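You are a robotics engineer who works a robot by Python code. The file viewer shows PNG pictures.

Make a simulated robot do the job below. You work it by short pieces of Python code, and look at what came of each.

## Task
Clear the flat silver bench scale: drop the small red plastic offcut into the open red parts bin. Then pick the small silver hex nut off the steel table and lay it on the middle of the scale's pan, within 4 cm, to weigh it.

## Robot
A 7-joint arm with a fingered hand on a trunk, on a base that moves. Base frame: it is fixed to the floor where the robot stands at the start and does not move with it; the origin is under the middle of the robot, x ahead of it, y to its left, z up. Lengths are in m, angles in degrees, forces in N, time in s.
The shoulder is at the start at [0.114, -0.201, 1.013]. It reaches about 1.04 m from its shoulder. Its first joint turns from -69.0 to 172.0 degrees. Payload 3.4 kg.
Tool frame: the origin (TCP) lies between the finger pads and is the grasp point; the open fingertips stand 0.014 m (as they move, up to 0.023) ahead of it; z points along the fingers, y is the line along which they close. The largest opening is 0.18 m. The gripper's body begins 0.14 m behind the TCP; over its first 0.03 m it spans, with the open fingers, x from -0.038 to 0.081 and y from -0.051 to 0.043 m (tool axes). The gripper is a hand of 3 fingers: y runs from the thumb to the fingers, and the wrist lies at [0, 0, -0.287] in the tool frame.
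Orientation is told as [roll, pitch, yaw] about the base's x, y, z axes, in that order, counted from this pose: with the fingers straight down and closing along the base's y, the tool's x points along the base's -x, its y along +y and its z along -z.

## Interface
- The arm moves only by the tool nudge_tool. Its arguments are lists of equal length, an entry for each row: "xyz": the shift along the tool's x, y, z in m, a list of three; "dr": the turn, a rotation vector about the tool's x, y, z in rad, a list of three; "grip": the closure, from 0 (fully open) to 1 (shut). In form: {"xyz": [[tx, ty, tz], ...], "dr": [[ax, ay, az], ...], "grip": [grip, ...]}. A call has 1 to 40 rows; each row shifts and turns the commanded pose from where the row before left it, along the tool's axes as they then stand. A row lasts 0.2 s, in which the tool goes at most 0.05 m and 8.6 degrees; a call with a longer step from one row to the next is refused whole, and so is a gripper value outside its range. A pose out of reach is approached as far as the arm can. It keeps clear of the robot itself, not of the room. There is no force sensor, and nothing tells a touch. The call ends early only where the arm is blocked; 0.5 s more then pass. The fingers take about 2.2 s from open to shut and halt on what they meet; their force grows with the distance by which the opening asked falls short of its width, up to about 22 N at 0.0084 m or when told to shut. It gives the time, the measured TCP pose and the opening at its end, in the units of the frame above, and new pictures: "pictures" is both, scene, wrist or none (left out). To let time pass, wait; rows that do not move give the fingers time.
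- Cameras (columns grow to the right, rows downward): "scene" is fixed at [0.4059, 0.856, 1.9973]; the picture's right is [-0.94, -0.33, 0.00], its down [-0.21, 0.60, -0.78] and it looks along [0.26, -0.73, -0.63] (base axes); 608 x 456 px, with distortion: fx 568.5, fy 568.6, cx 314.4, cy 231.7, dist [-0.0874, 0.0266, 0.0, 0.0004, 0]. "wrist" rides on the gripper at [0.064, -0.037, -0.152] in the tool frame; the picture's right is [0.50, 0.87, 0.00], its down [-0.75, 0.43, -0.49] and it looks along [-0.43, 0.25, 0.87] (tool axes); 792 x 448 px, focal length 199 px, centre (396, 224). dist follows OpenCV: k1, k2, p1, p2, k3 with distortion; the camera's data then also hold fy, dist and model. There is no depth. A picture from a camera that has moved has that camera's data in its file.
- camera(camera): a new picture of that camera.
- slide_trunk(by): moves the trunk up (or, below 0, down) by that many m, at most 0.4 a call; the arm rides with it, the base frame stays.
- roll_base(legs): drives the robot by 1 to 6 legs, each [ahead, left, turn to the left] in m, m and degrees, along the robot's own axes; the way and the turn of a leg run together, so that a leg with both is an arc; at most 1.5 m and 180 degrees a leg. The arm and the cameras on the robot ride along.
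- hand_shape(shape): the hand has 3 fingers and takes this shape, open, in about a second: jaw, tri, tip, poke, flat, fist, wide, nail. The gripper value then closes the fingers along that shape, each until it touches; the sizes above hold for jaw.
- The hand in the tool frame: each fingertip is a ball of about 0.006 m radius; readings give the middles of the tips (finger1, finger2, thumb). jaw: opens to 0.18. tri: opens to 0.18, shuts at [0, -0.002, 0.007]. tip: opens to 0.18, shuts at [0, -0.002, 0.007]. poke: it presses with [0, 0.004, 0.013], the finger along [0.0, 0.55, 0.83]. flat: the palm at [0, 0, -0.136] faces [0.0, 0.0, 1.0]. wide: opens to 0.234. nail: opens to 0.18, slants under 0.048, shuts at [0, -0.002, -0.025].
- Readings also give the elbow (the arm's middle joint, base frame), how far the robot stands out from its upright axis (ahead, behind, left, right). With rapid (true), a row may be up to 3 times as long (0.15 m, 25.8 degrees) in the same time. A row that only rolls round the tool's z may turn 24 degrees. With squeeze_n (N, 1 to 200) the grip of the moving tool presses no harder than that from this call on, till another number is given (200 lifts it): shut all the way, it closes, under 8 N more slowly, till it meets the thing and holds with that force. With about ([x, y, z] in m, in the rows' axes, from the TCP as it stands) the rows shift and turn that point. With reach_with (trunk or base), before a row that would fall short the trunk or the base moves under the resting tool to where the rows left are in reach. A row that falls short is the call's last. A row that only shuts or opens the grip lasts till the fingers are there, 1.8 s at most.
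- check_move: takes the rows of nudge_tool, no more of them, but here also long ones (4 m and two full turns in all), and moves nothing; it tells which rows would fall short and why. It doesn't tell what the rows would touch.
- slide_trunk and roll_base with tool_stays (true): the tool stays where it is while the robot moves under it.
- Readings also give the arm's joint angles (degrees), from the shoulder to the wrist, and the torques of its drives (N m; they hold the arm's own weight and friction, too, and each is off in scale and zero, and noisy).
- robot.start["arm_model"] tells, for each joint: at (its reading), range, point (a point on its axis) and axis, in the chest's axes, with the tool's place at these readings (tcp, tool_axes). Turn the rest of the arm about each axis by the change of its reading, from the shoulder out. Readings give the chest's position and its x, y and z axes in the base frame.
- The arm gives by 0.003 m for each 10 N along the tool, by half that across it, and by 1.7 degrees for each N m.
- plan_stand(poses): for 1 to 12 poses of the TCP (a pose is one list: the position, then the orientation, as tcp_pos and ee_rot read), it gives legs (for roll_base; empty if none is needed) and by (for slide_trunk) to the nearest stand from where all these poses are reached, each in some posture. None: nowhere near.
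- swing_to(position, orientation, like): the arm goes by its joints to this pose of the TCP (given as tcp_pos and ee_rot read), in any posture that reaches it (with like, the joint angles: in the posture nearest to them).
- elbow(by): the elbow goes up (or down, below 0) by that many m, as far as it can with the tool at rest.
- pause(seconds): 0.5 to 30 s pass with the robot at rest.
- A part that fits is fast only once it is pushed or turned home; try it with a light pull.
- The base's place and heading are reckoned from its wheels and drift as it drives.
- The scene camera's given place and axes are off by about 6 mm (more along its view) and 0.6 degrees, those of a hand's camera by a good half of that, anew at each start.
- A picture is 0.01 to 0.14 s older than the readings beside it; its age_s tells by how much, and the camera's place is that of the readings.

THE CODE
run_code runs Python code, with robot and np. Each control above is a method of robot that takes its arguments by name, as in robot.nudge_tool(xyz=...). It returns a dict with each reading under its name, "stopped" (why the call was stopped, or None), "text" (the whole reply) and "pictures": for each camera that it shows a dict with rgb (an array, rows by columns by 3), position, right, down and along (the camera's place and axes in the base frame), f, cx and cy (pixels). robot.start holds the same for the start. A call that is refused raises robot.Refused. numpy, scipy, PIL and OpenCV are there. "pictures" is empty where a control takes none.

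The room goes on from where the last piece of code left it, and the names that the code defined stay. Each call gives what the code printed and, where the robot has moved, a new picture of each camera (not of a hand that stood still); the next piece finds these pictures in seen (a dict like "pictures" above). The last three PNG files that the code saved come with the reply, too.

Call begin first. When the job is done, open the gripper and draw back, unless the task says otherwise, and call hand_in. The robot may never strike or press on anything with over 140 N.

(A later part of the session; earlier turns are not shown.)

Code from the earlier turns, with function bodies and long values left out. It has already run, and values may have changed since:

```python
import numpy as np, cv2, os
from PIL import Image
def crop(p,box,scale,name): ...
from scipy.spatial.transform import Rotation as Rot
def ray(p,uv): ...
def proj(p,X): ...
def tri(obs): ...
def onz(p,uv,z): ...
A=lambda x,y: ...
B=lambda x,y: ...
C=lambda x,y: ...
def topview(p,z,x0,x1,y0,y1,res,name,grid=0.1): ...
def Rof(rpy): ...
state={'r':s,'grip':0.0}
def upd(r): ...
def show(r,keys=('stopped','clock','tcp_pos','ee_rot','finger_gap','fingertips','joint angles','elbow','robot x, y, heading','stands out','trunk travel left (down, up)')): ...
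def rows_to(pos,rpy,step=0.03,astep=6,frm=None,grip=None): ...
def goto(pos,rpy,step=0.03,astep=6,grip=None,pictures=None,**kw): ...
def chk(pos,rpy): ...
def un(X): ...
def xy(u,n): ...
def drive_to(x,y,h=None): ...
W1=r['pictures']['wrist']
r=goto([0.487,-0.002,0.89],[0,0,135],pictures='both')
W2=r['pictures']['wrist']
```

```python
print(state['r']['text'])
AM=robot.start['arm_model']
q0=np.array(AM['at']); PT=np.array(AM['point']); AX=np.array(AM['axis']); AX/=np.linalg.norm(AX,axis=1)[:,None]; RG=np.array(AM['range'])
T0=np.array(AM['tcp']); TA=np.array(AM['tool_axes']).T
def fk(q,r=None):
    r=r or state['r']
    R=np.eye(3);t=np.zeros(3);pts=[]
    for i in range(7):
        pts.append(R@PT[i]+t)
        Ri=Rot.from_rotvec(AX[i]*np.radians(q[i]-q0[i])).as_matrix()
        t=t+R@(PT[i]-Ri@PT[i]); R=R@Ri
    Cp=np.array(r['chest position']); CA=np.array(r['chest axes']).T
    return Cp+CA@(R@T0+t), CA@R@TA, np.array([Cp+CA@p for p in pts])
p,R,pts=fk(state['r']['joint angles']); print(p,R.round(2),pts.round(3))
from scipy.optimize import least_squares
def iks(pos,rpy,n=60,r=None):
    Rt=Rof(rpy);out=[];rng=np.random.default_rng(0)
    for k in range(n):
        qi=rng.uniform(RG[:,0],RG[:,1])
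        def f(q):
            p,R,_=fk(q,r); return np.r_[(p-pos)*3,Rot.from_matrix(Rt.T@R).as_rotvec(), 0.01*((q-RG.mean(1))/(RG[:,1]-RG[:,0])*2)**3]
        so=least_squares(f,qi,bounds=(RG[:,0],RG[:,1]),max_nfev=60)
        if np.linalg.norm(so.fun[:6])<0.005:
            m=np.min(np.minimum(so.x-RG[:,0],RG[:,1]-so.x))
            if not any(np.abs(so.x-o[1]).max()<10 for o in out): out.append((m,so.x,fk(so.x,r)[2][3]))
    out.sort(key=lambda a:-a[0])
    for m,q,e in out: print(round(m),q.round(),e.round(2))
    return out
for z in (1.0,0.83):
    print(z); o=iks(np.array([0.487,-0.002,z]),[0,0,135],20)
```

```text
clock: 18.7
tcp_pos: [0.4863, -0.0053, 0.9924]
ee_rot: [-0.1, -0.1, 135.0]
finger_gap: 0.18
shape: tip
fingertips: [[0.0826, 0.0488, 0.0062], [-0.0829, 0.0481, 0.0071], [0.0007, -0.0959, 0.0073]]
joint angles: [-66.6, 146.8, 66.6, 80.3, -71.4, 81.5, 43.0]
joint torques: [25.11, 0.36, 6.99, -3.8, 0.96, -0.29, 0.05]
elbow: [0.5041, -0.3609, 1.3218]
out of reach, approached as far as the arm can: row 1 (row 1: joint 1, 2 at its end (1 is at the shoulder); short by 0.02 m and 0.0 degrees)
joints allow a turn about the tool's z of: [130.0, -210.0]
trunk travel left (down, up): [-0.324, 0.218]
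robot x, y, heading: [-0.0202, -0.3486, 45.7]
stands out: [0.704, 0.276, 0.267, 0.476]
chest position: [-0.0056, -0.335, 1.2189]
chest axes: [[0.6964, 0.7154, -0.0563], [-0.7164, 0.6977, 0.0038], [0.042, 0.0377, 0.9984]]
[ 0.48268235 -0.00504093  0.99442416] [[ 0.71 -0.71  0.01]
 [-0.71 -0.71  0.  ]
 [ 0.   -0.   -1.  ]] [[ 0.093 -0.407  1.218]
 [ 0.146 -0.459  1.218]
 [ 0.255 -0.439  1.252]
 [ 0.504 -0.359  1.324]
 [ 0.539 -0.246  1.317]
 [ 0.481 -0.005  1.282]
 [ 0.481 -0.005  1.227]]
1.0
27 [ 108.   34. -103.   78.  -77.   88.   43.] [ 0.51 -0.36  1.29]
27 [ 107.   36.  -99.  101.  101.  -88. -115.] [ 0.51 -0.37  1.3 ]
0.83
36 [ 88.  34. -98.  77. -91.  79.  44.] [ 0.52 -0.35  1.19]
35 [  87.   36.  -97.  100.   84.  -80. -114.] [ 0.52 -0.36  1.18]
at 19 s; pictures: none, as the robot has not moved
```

```python
r=goto([0.47,-0.30,1.2],[0,0,135]); show(r)
try:
    r=upd(robot.swing_to(position=[0.487,-0.05,1.12],orientation=[0,0,135],like=[108,40,-100,85,-77,90,43])); show(r)
except robot.Refused as e: print('refused',e)
```

```text
stopped None
  clock 22.0
  tcp_pos [0.4699, -0.2994, 1.1983]
  ee_rot [-0.2, -0.2, 135.0]
  finger_gap 0.18
  fingertips [[0.0826, 0.0488, 0.0062], [-0.0829, 0.0481, 0.0071], [0.0007, -0.0959, 0.0073]]
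  joint angles [-28.1, 112.0, 61.3, 106.6, -62.8, 109.6, 38.6]
  elbow [0.4624, -0.6279, 1.3521]
  robot x, y, heading [-0.0203, -0.3486, 45.7]
  stands out [0.481, 0.278, 0.267, 0.634]
  trunk travel left (down, up) [-0.324, 0.218]
  stopped None
  clock 28.2
  tcp_pos [0.4869, -0.0501, 1.1195]
  ee_rot [0.0, -0.2, 135.1]
  finger_gap 0.18
  fingertips [[0.0826, 0.0488, 0.0062], [-0.0829, 0.0481, 0.0071], [0.0007, -0.0959, 0.0073]]
  joint angles [117.7, 38.7, -100.4, 81.3, -71.9, 98.1, 42.9]
  elbow [0.5024, -0.402, 1.3486]
  robot x, y, heading [-0.0201, -0.3486, 45.7]
  stands out [0.672, 0.276, 0.267, 0.501]
  trunk travel left (down, up) [-0.324, 0.218]
at 28 s; pictures: scene, wrist
```

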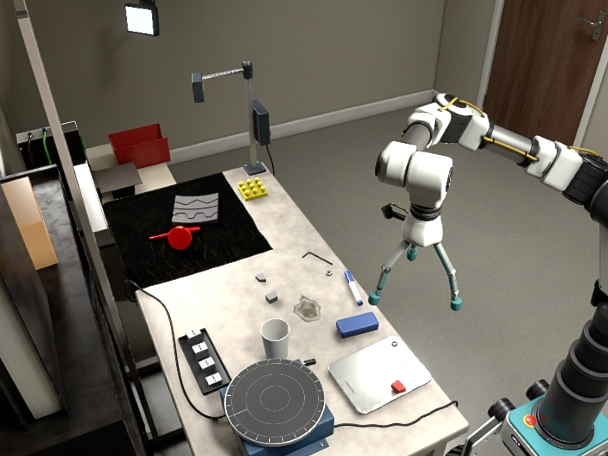

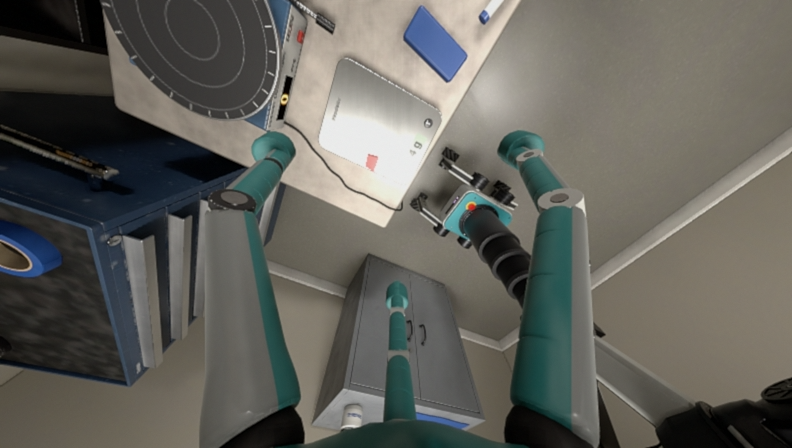

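```python
def goto(pos,rpy,step=0.03,astep=6,grip=None,pictures=None,**kw):
    rw=rows_to(pos,rpy,step,astep,grip=grip)
    if grip is not None: state['grip']=grip
    n=len(rw['xyz'])
    for i in range(0,n,40):
        a={k:v[i:i+40] for k,v in rw.items()}
        r=upd(robot.nudge_tool(**a,**kw))
        if r['stopped']: print('STOPPED',r['stopped']); break
        if 'out of reach' in r['text']: print('SHORT',[l for l in r['text'].split('\n') if 'out of reach' in l]); break
    return r
def snap(cam='wrist',wait=0.5):
    if wait: upd(robot.pause(seconds=wait))
    return robot.camera(camera=cam)['pictures'][cam]
r=goto([0.482,0.0,0.90],[0,0,135]); W3=snap(); show(state['r'])
r=goto([0.482,0.0,0.90],[0,0,45]); W4=snap(); show(state['r'])
crop(W3,(330,120,470,260),6,'a.png');crop(W4,(330,120,470,260),6,'b.png')
```

```text
stopped None
  clock 30.8
  tcp_pos [0.483, -0.0014, 0.8994]
  ee_rot [-0.1, -0.1, 135.1]
  finger_gap 0.18
  fingertips [[0.0826, 0.0488, 0.0062], [-0.0829, 0.0481, 0.0071], [0.0007, -0.0959, 0.0073]]
  joint angles [100.9, 33.4, -107.5, 79.9, -81.4, 78.3, 45.4]
  elbow [0.5137, -0.3509, 1.2545]
  robot x, y, heading [-0.0201, -0.3485, 45.7]
  stands out [0.704, 0.276, 0.267, 0.474]
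  trunk travel left (down, up) [-0.324, 0.218]
  stopped None
  clock 35.0
  tcp_pos [0.4824, -0.0, 0.9]
  ee_rot [-0.1, 0.3, 44.9]
  finger_gap 0.18
  fingertips [[0.0826, 0.0488, 0.0062], [-0.0829, 0.0481, 0.0071], [0.0007, -0.0959, 0.0073]]
  joint angles [103.6, 32.3, -111.4, 79.6, -78.3, 76.7, 135.1]
  elbow [0.5106, -0.3429, 1.2691]
  robot x, y, heading [-0.0202, -0.3486, 45.7]
  stands out [0.702, 0.276, 0.267, 0.47]
  trunk travel left (down, up) [-0.324, 0.218]
at 35 s; pictures: scene, wrist, a.png, b.png
```

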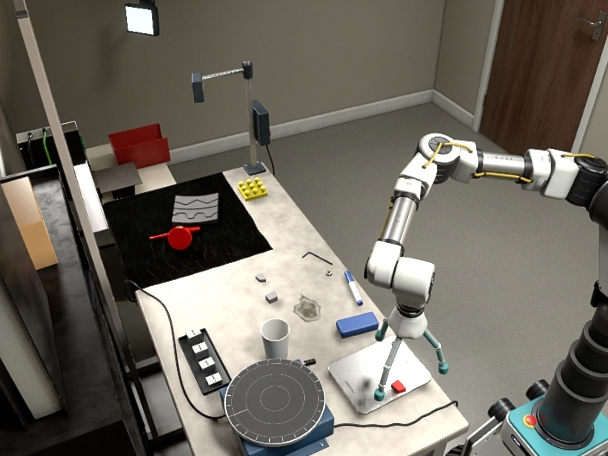

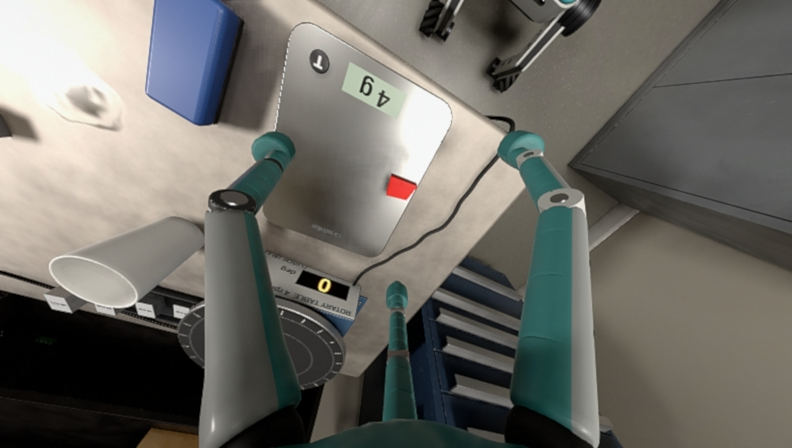

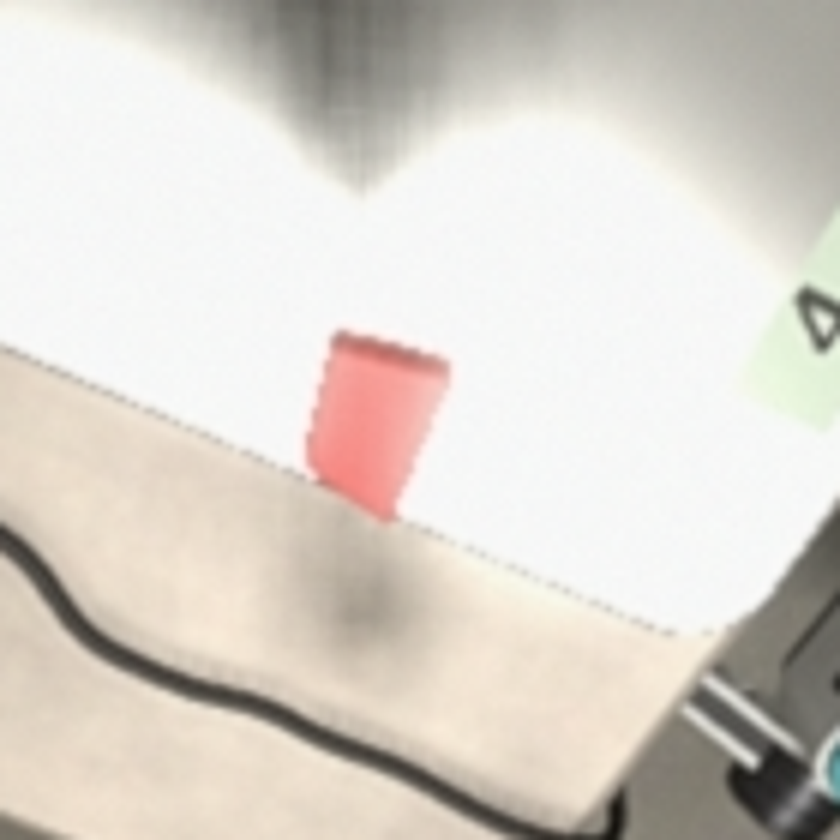

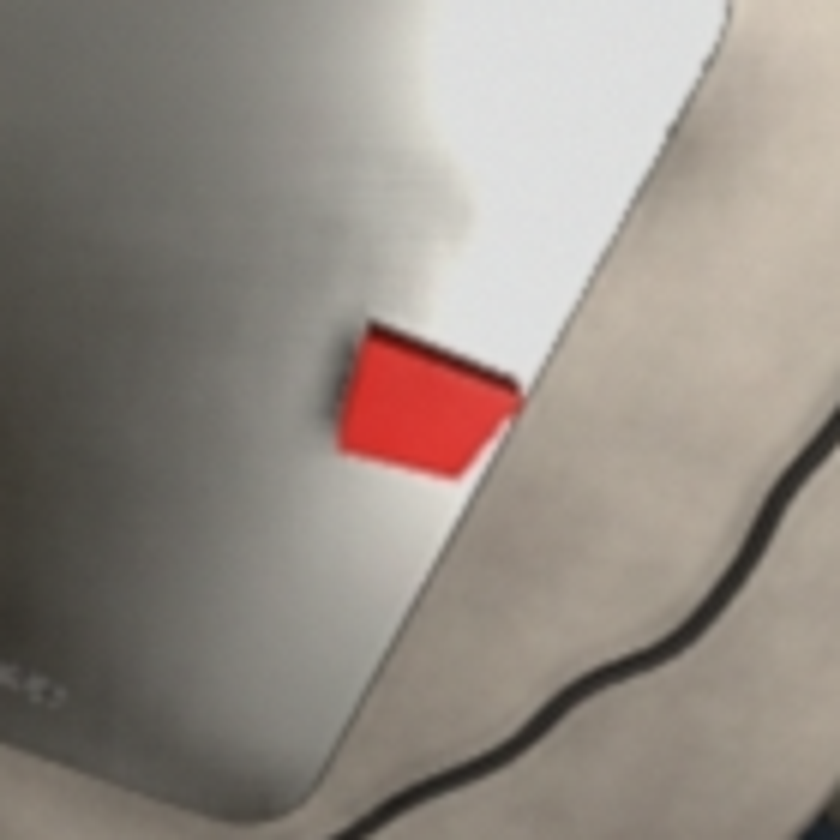

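```python
D=lambda x,y:(330+x/6-.5,120+y/6-.5)
for a,b in [((333,352),(338,449)),((450,380),(367,338)),((388,523),(523,402)),((305,462),(457,480))]:
    print(tri([(W3,D(*a)),(W4,D(*b))]))
print('bottom',tri([(W3,D(450,360)),(W4,D(371,320))]))
crop(W3,(400,40,560,200),5,'a.png');crop(W4,(280,20,440,180),5,'b.png')
a=topview(W3,0.817,0.40,0.68,-0.18,0.12,0.0005,'c.png',0.02);b=topview(W4,0.817,0.40,0.68,-0.18,0.12,0.0005,'c.png',0.02)
Image.fromarray(np.hstack([a,b])).save('c.png')
```

```text
(array([0.496 , 0.0081, 0.83  ]), [0.0002, 0.0002])
(array([ 0.4847, -0.0115,  0.829 ]), [0.0, 0.0])
(array([0.4591, 0.0078, 0.8296]), [0.0003, 0.0003])
(array([0.4754, 0.0206, 0.8282]), [0.0005, 0.0005])
bottom (array([ 0.4844, -0.0117,  0.8161]), [0.0004, 0.0004])
at 35 s; pictures: a.png, b.png, c.png
```

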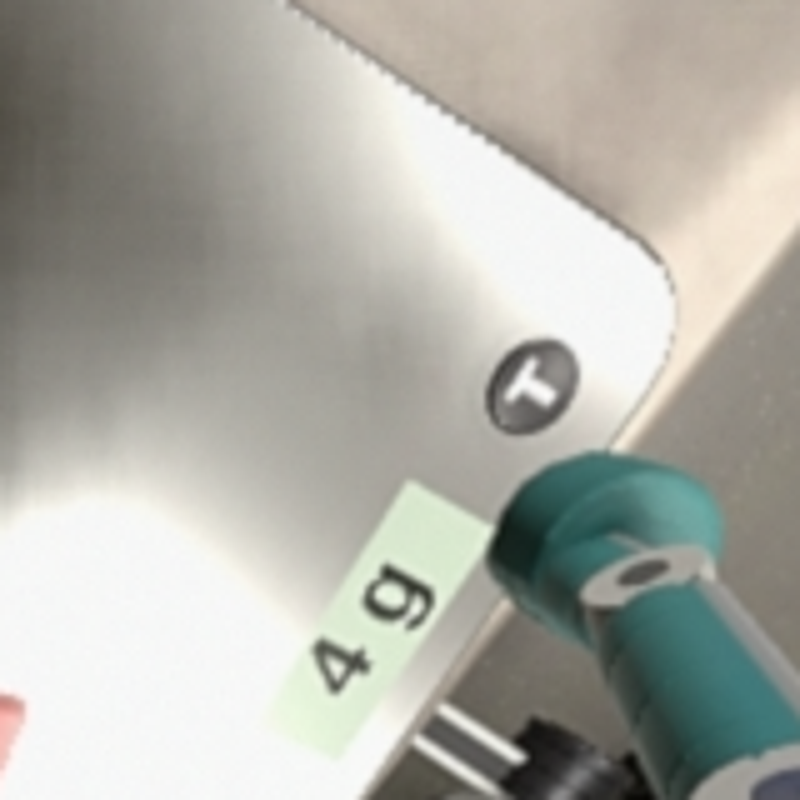

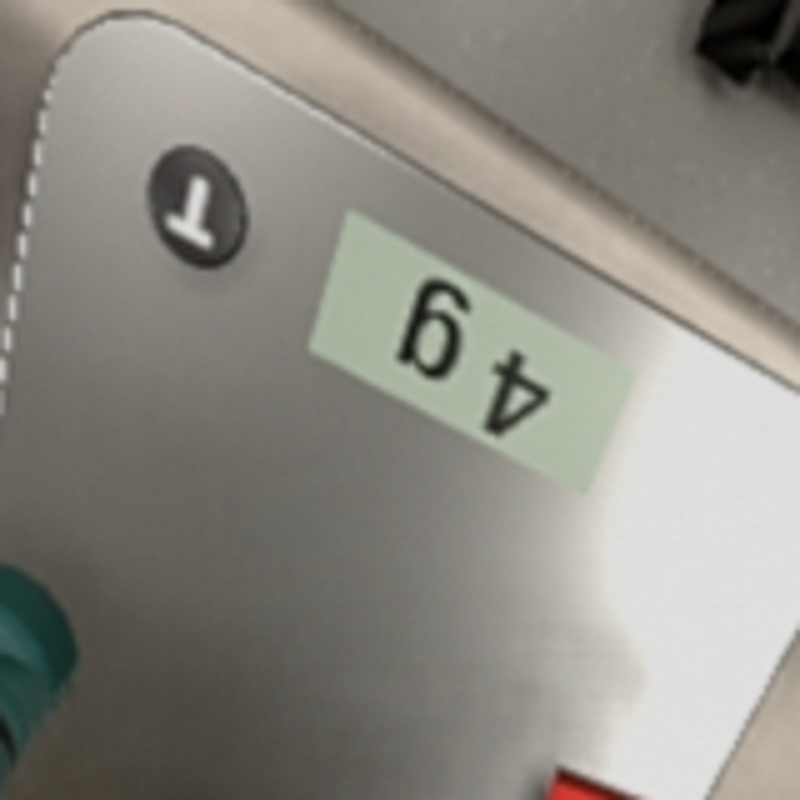

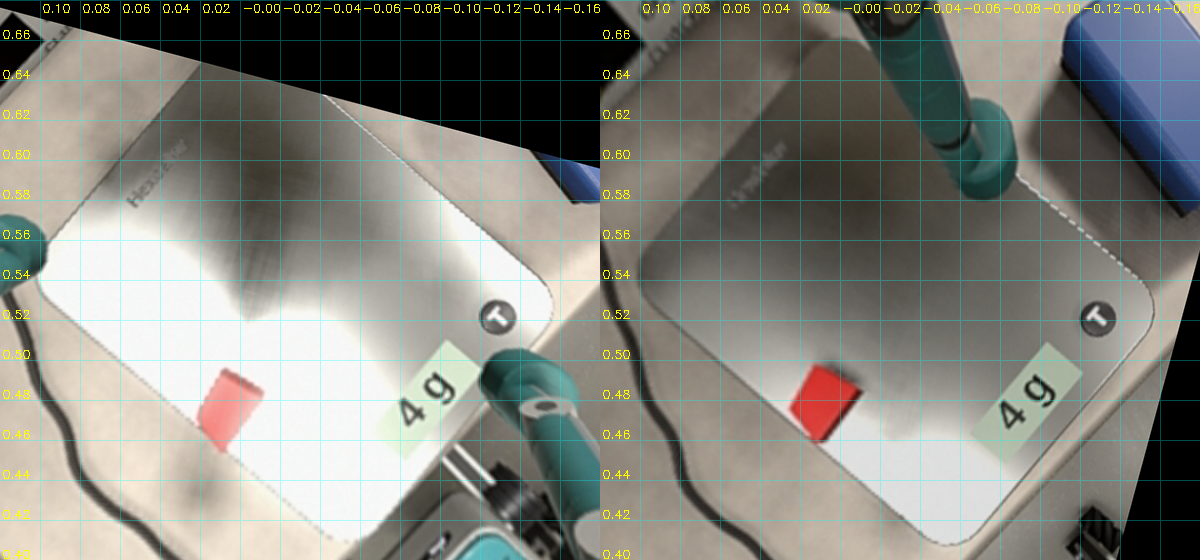

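```python
r=goto([0.479,0.0055,0.89],[0,0,146],astep=8)
def setgrip(g,n=3,**kw):
    state['grip']=g
    r=upd(robot.nudge_tool(xyz=[[0,0,0]]*n,dr=[[0,0,0]]*n,grip=[g]*n,**kw)); print('grip',g,r['finger_gap'],r['fingertips'],r['stopped']); return r
for g in (0.5,0.7,0.8,0.9,1.0,0.75): setgrip(g)
W5=snap(); show(state['r']); crop(W5,(300,120,500,320),5,'a.png')
```

```text
grip 0.5 0.0899 [[0.0444, 0.0265, 0.0072], [-0.0434, 0.0261, 0.0064], [0.0002, -0.0505, 0.0079]] None
grip 0.7 0.0536 [[0.0291, 0.0166, 0.0066], [-0.0282, 0.0157, 0.0067], [0.0007, -0.0329, 0.0069]] None
grip 0.8 0.0349 [[0.021, 0.0119, 0.0082], [-0.0199, 0.0122, 0.0075], [-0.0001, -0.0238, 0.0074]] None
grip 0.9 0.0186 [[0.0125, 0.007, 0.0066], [-0.012, 0.0067, 0.0073], [-0.0002, -0.0157, 0.0069]] None
grip 1.0 0.0002 [[0.0036, 0.0034, 0.0081], [-0.0038, 0.0034, 0.007], [0.0, -0.0027, 0.0058]] None
grip 0.75 0.0437 [[0.0237, 0.0141, 0.0074], [-0.0251, 0.0142, 0.0073], [-0.0002, -0.0283, 0.0066]] None
  stopped None
  clock 48.3
  tcp_pos [0.4788, 0.0065, 0.8908]
  ee_rot [0.1, 0.0, 145.9]
  finger_gap 0.0437
  fingertips [[0.0237, 0.0141, 0.0074], [-0.0251, 0.0142, 0.0073], [-0.0002, -0.0283, 0.0066]]
  joint angles [99.3, 32.2, -106.4, 78.8, -82.3, 78.5, 35.0]
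  elbow [0.5084, -0.34, 1.2473]
  robot x, y, heading [-0.0202, -0.3486, 45.7]
  stands out [0.703, 0.276, 0.267, 0.467]
  trunk travel left (down, up) [-0.324, 0.218]
at 48 s; pictures: scene, wrist, a.png
```

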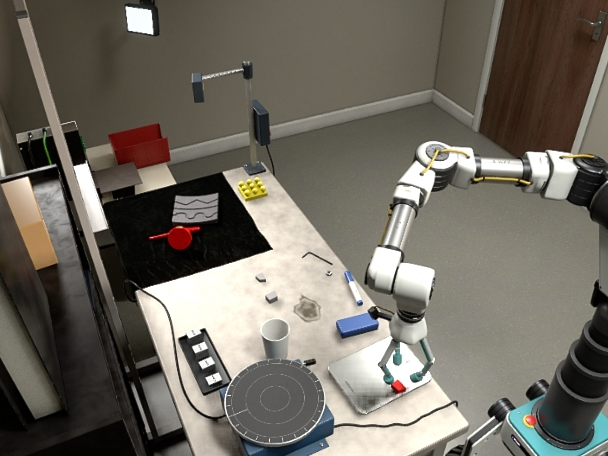

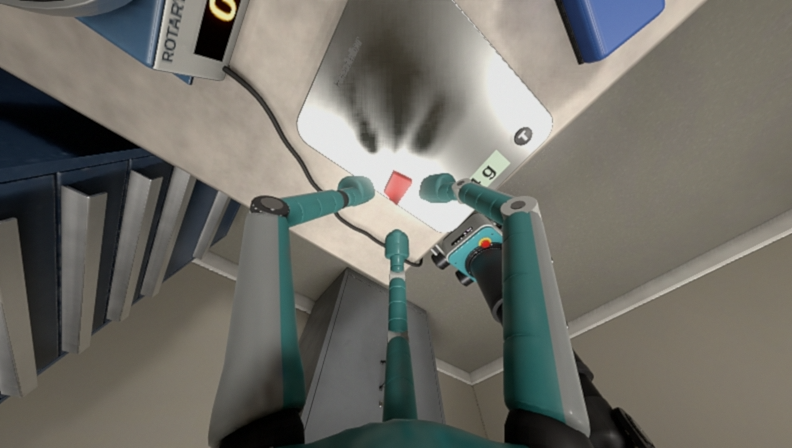

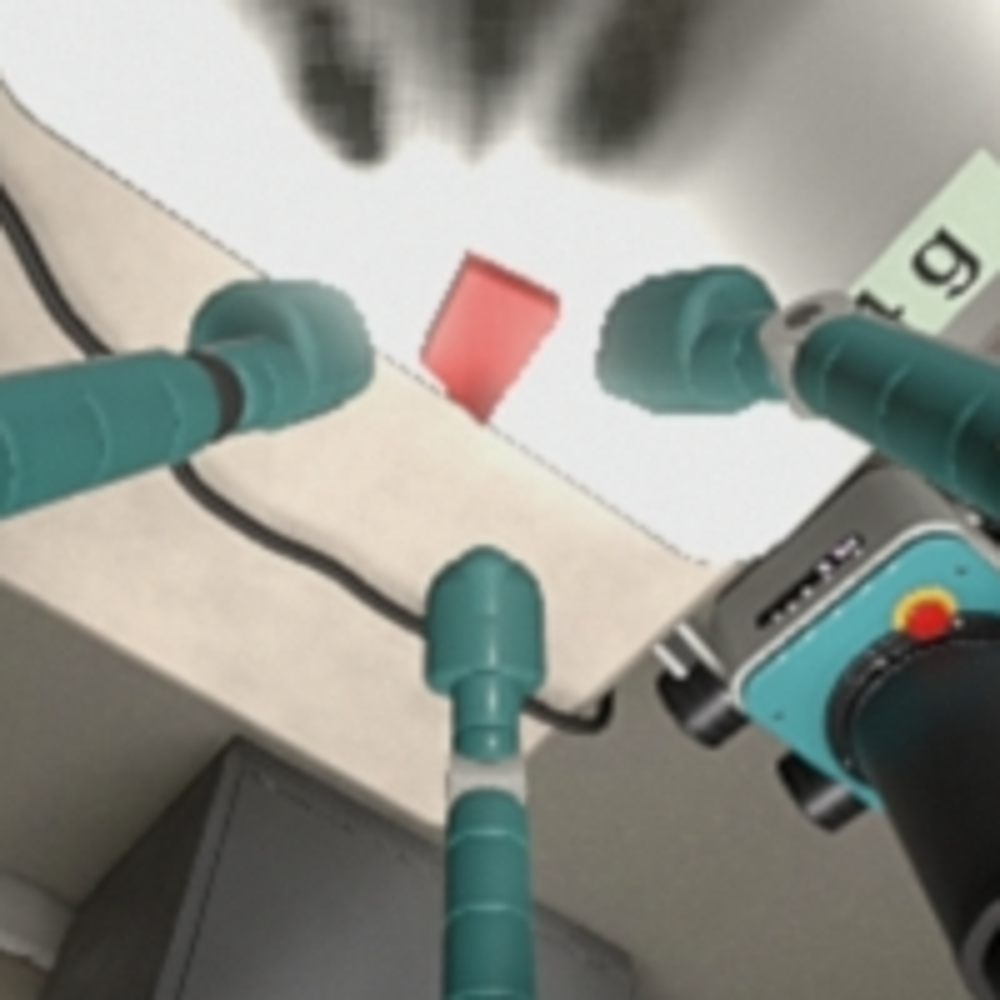

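```python
a_=np.array([np.cos(np.radians(146)),np.sin(np.radians(146))])
G=np.array([0.479,0.0055])-0.003*a_
setgrip(0.7)
r=goto([*G,0.88],[0,0,56],astep=8)
r=goto([*G,0.85],[0,0,56],step=0.01)
W6=snap(); show(state['r'])
def mark(p,pts,box,scale,name):
    im=np.array(Image.fromarray(p['rgb']).crop(box).resize((int((box[2]-box[0])*scale),int((box[3]-box[1])*scale)),Image.BICUBIC))
    for X in pts:
        uv=(proj(p,X)+.5-np.array(box[:2]))*scale
        cv2.circle(im,(int(uv[0]),int(uv[1])),4,(255,255,0),1)
    Image.fromarray(im).save(name)
def tips():
    r=state['r']; return [np.array(r['tcp_pos'])+Rof(r['ee_rot'])@np.array(t) for t in r['fingertips']]
OC=[[0.496,0.0081,0.829],[0.4847,-0.0115,0.829],[0.4591,0.0078,0.829],[0.4754,0.0206,0.829]]
mark(W6,OC+tips(),(310,130,490,310),5,'a.png')
```

```text
grip 0.7 0.0536 [[0.0288, 0.0176, 0.0073], [-0.029, 0.0166, 0.0075], [-0.0005, -0.0326, 0.0072]] None
  stopped None
  clock 54.2
  tcp_pos [0.4814, 0.0042, 0.849]
  ee_rot [0.2, 0.3, 56.1]
  finger_gap 0.0536
  fingertips [[0.0288, 0.0176, 0.0073], [-0.029, 0.0166, 0.0075], [-0.0005, -0.0326, 0.0072]]
  joint angles [99.0, 31.2, -112.4, 77.7, -80.5, 72.5, 123.7]
  elbow [0.5086, -0.3373, 1.2401]
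  robot x, y, heading [-0.0202, -0.3486, 45.7]
  stands out [0.706, 0.276, 0.267, 0.464]
  trunk travel left (down, up) [-0.324, 0.218]
at 54 s; pictures: scene, wrist, a.png
```

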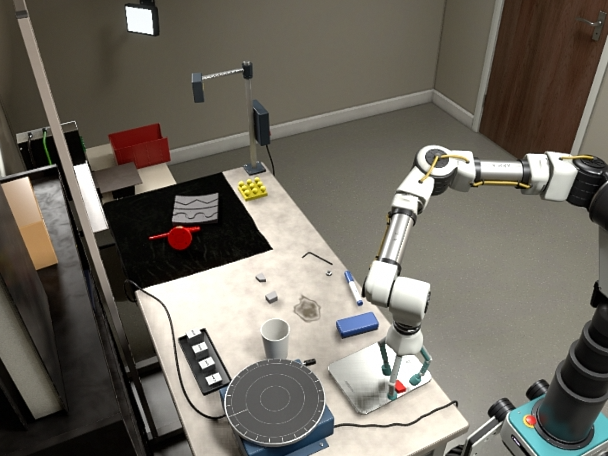

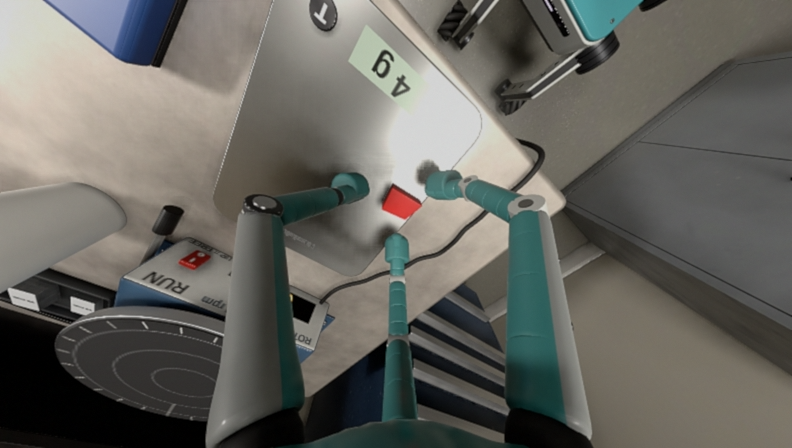

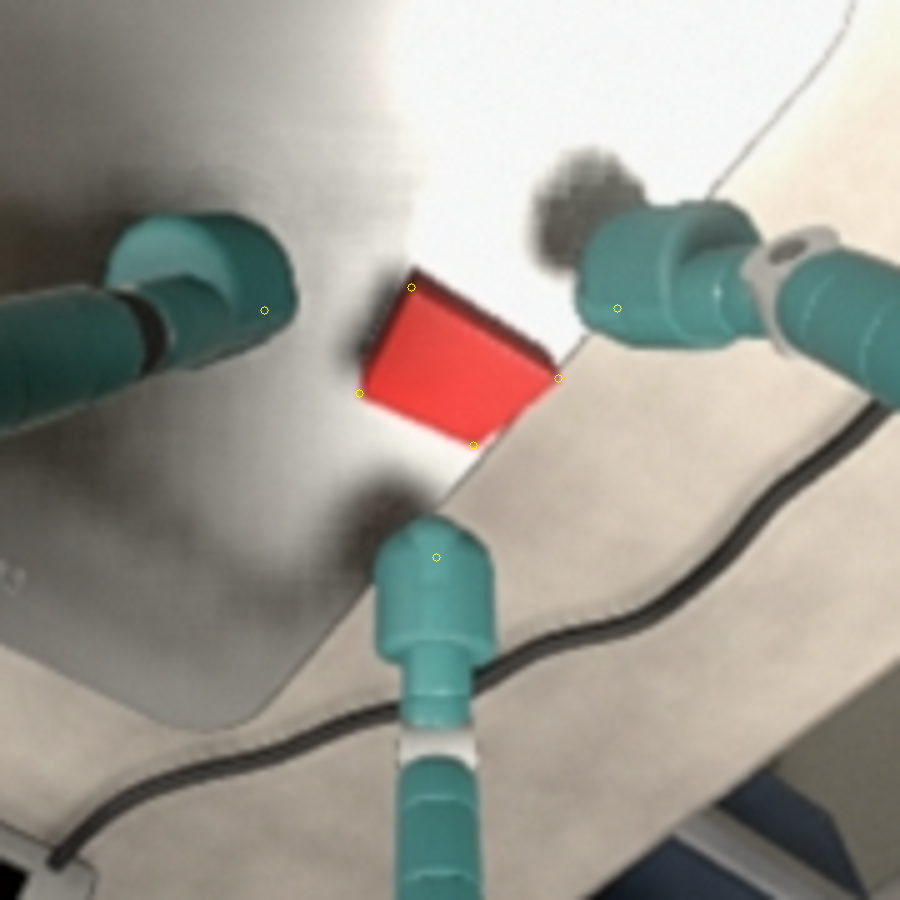

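```python
r=goto([*G,0.8330],[0,0,56],step=0.005); upd(robot.pause(seconds=0.5)); show(state['r'],('tcp_pos','ee_rot'))
setgrip(0.78)
r=setgrip(1.0,n=6,squeeze_n=7)
W7=snap(); show(state['r'])
mark(W7,OC+tips(),(310,130,490,310),5,'a.png')
```

```text
tcp_pos [0.4816, 0.0027, 0.8323]
  ee_rot [0.2, 0.3, 56.1]
grip 0.78 0.042 [[0.0238, 0.0142, 0.0073], [-0.0225, 0.0134, 0.007], [-0.0001, -0.0278, 0.0082]] None
grip 1.0 0.0414 [[0.0223, 0.0136, 0.0067], [-0.0232, 0.0131, 0.0079], [-0.0004, -0.026, 0.007]] None
  stopped None
  clock 64.3
  tcp_pos [0.4817, 0.0027, 0.8325]
  ee_rot [0.2, 0.3, 56.1]
  finger_gap 0.0385
  fingertips [[0.0223, 0.0136, 0.0067], [-0.0214, 0.0133, 0.0082], [-0.0007, -0.0261, 0.0083]]
  joint angles [97.8, 31.0, -112.7, 77.2, -81.2, 71.3, 123.6]
  elbow [0.5108, -0.3348, 1.2323]
  robot x, y, heading [-0.0202, -0.3486, 45.7]
  stands out [0.706, 0.276, 0.267, 0.463]
  trunk travel left (down, up) [-0.324, 0.218]
at 64 s; pictures: scene, wrist, a.png
```

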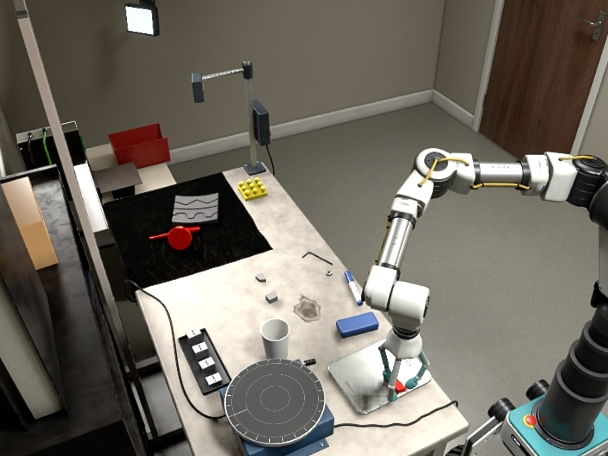

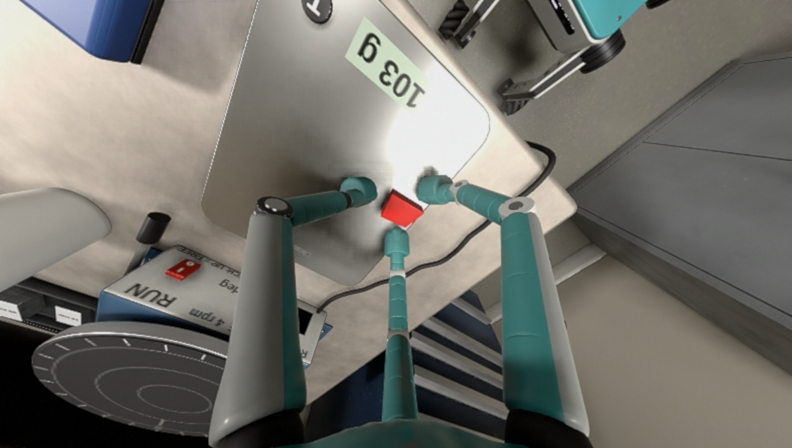

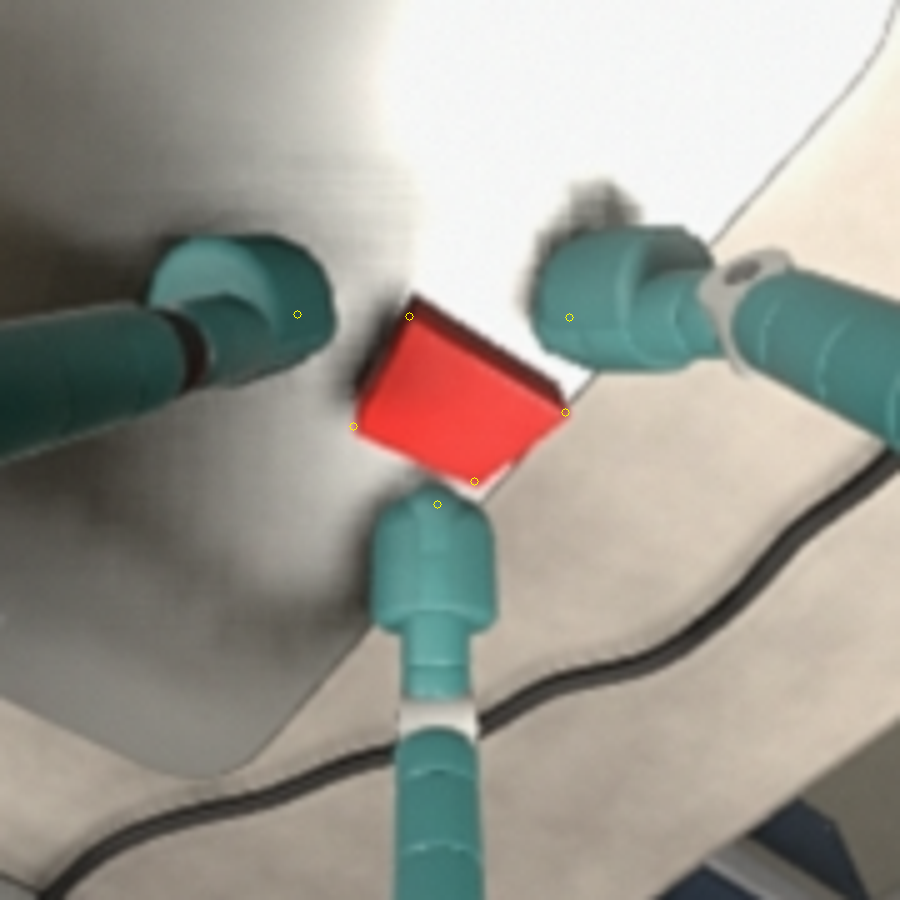

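```python
def shift(d,n=1,grip=None,**kw):
    R=Rof(state['r']['ee_rot']); g=state['grip'] if grip is None else grip; state['grip']=g
    r=upd(robot.nudge_tool(xyz=[(R.T@np.array(d)/n).tolist()]*n,dr=[[0,0,0]]*n,grip=[g]*n,**kw))
    if r['stopped']: print('STOPPED',r['stopped'])
    return r
r=shift([0,0.001,0.002],2,grip=0.76)
W7=snap(wait=1.0); show(state['r'])
mark(W7,OC+tips(),(310,130,490,310),5,'a.png')
```

```text
stopped None
  clock 66.2
  tcp_pos [0.4811, 0.0047, 0.8349]
  ee_rot [0.2, 0.3, 56.1]
  finger_gap 0.0413
  fingertips [[0.0232, 0.014, 0.0084], [-0.0237, 0.014, 0.0077], [0.0004, -0.0292, 0.0082]]
  joint angles [97.9, 30.9, -112.6, 77.1, -81.1, 71.5, 123.7]
  elbow [0.5142, -0.3342, 1.2326]
  robot x, y, heading [-0.0202, -0.3486, 45.7]
  stands out [0.706, 0.276, 0.267, 0.462]
  trunk travel left (down, up) [-0.324, 0.218]
at 66 s; pictures: scene, wrist, a.png
```

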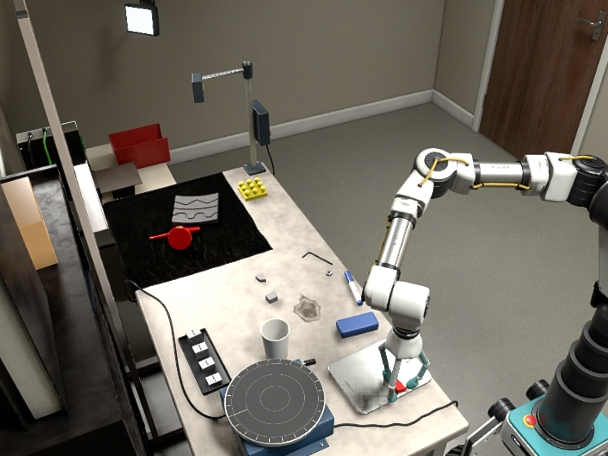

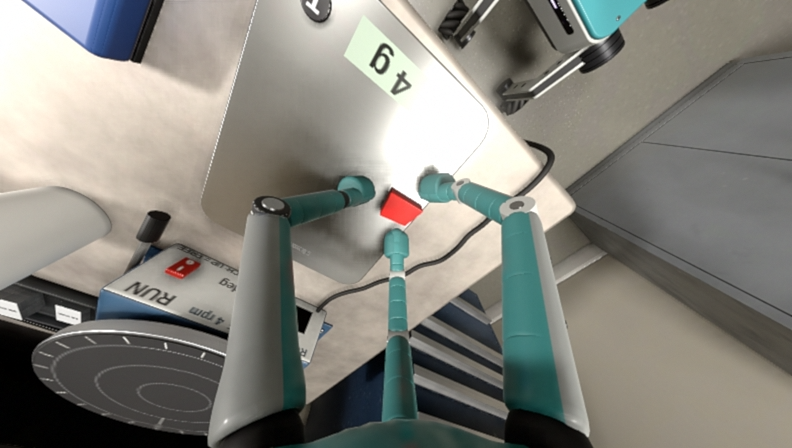

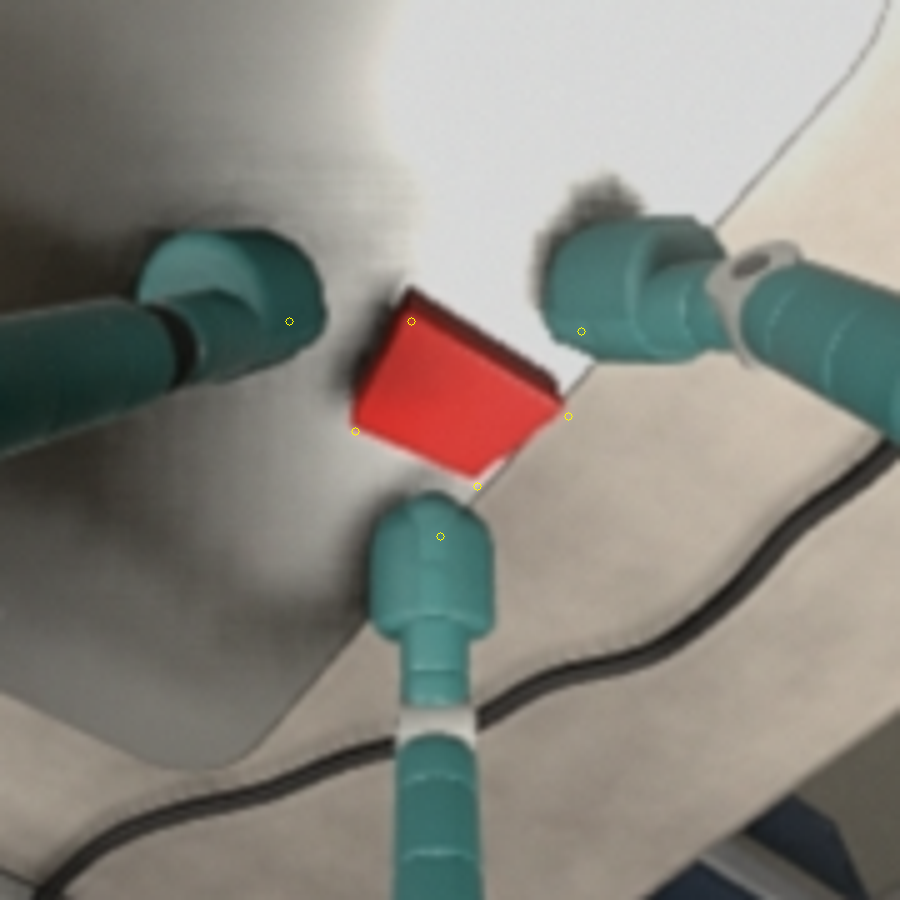

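```python
r=setgrip(1.0,n=6,squeeze_n=9)
W7=snap(wait=1.0); show(state['r'])
mark(W7,tips(),(310,130,490,310),5,'a.png')
```

```text
grip 1.0 0.022 [[0.0153, 0.0086, 0.0067], [-0.0138, 0.0079, 0.0074], [-0.0004, -0.0147, 0.0062]] None
  stopped None
  clock 69.3
  tcp_pos [0.4811, 0.0047, 0.8348]
  ee_rot [0.2, 0.3, 56.1]
  finger_gap 0.022
  fingertips [[0.0153, 0.0086, 0.0067], [-0.0138, 0.0079, 0.0074], [-0.0004, -0.0147, 0.0062]]
  joint angles [97.9, 30.9, -112.6, 77.1, -81.1, 71.5, 123.7]
  elbow [0.5142, -0.3342, 1.2326]
  robot x, y, heading [-0.0202, -0.3486, 45.7]
  stands out [0.706, 0.276, 0.267, 0.462]
  trunk travel left (down, up) [-0.324, 0.218]
at 69 s; pictures: scene, wrist, a.png
```

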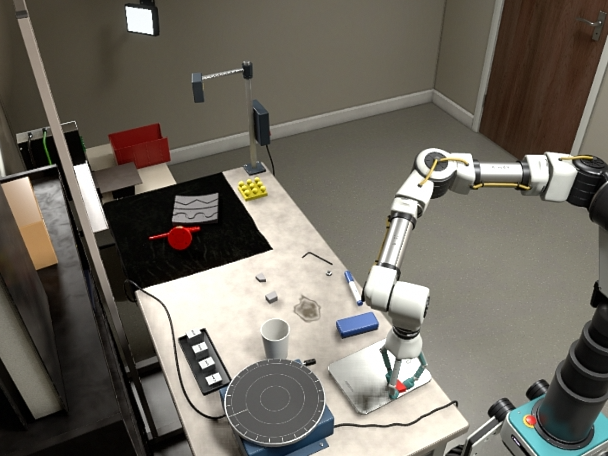

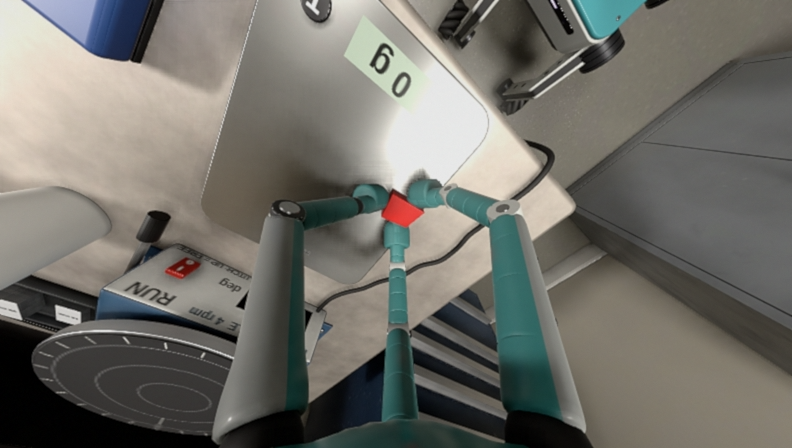

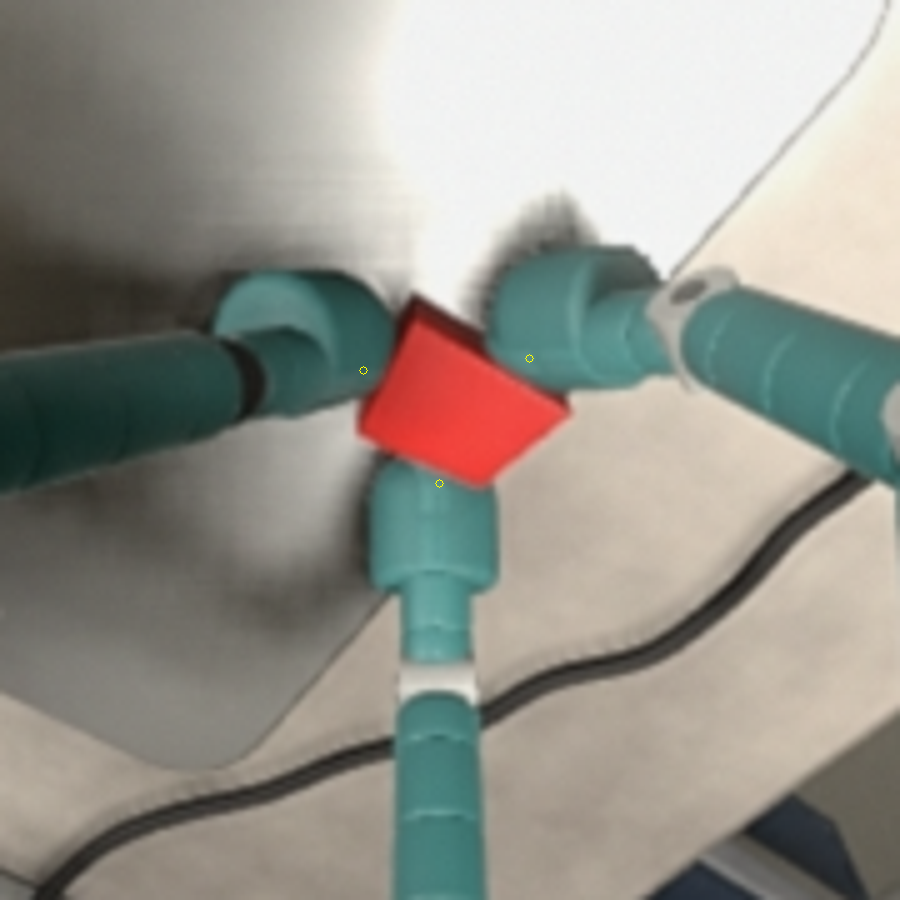

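```python
r=shift([0,0,0.03],5); upd(robot.pause(seconds=2)); print(state['r']['finger_gap'])
W8=snap(); mark(W8,[],(310,130,490,310),4,'a.png')
r=shift([0,0,0.1],6); W9=snap(wait=1); show(state['r']); mark(W9,[],(310,130,490,310),4,'b.png')
```

```text
0.0202
  stopped None
  clock 75.9
  tcp_pos [0.4801, 0.0039, 0.9657]
  ee_rot [0.2, 0.3, 56.1]
  finger_gap 0.0222
  fingertips [[0.015, 0.0091, 0.0065], [-0.0141, 0.0094, 0.0074], [-0.0001, -0.0136, 0.0064]]
  joint angles [109.0, 32.4, -109.7, 79.4, -74.8, 82.0, 123.3]
  elbow [0.5081, -0.3507, 1.2963]
  robot x, y, heading [-0.0202, -0.3486, 45.7]
  stands out [0.7, 0.276, 0.267, 0.47]
  trunk travel left (down, up) [-0.32, 0.222]
at 76 s; pictures: scene, wrist, a.png, b.png
```

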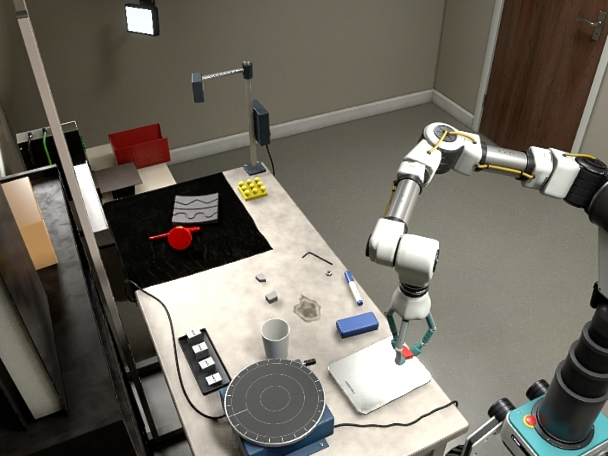

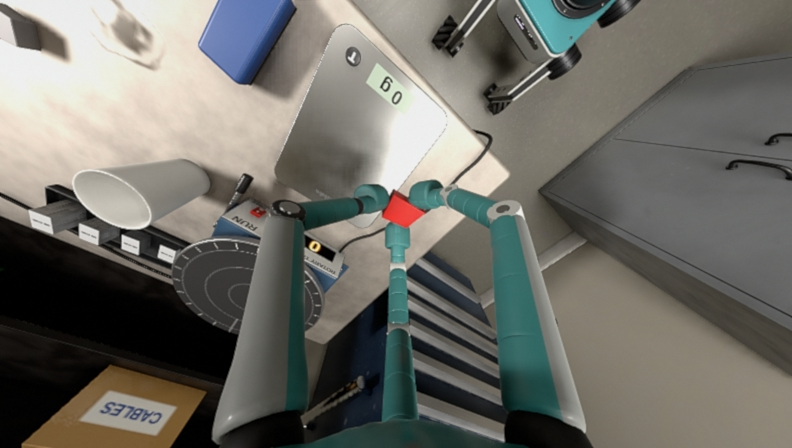

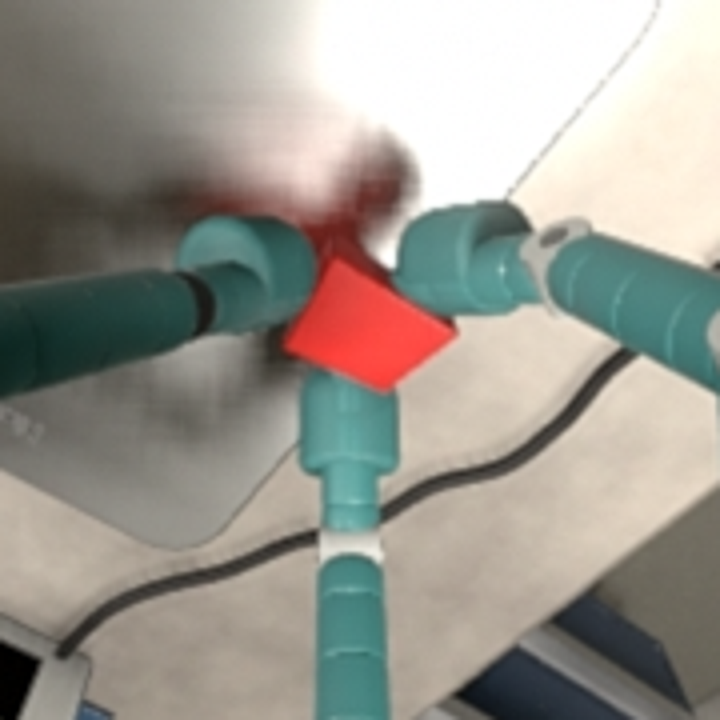

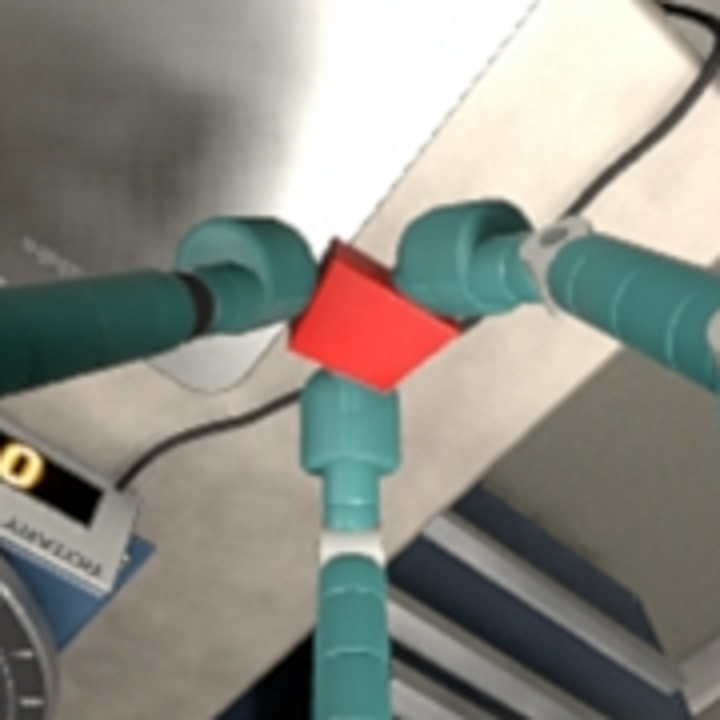

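```python
def redc(p):
    im=p['rgb'][170:250,360:445].astype(int)
    m=(im[...,0]>150)&(im[...,1]<110)&(im[...,0]-im[...,1]>100)
    ys,xs=np.nonzero(m); return (round(xs.mean()+360,2),round(ys.mean()+170,2),len(xs)) if len(xs) else None
print(redc(W7),redc(W8),redc(W9))
r=goto([0.52,-0.02,0.90],[0,0,56],step=0.02)
for i in range(4):
    w=snap(wait=4); print(state['r']['clock'],redc(w),state['r']['finger_gap'])
mark(w,[],(310,130,490,310),4,'b.png')
```

```text
(np.float64(400.8), np.float64(211.46), 738) (np.float64(400.73), np.float64(211.7), 755) (np.float64(401.26), np.float64(211.66), 746)
81.4 (np.float64(401.07), np.float64(211.64), 730) 0.02
85.4 (np.float64(401.01), np.float64(211.62), 731) 0.02
89.4 (np.float64(401.05), np.float64(211.58), 738) 0.02
93.4 (np.float64(401.06), np.float64(211.56), 737) 0.02
at 93 s; pictures: scene, wrist, b.png
```

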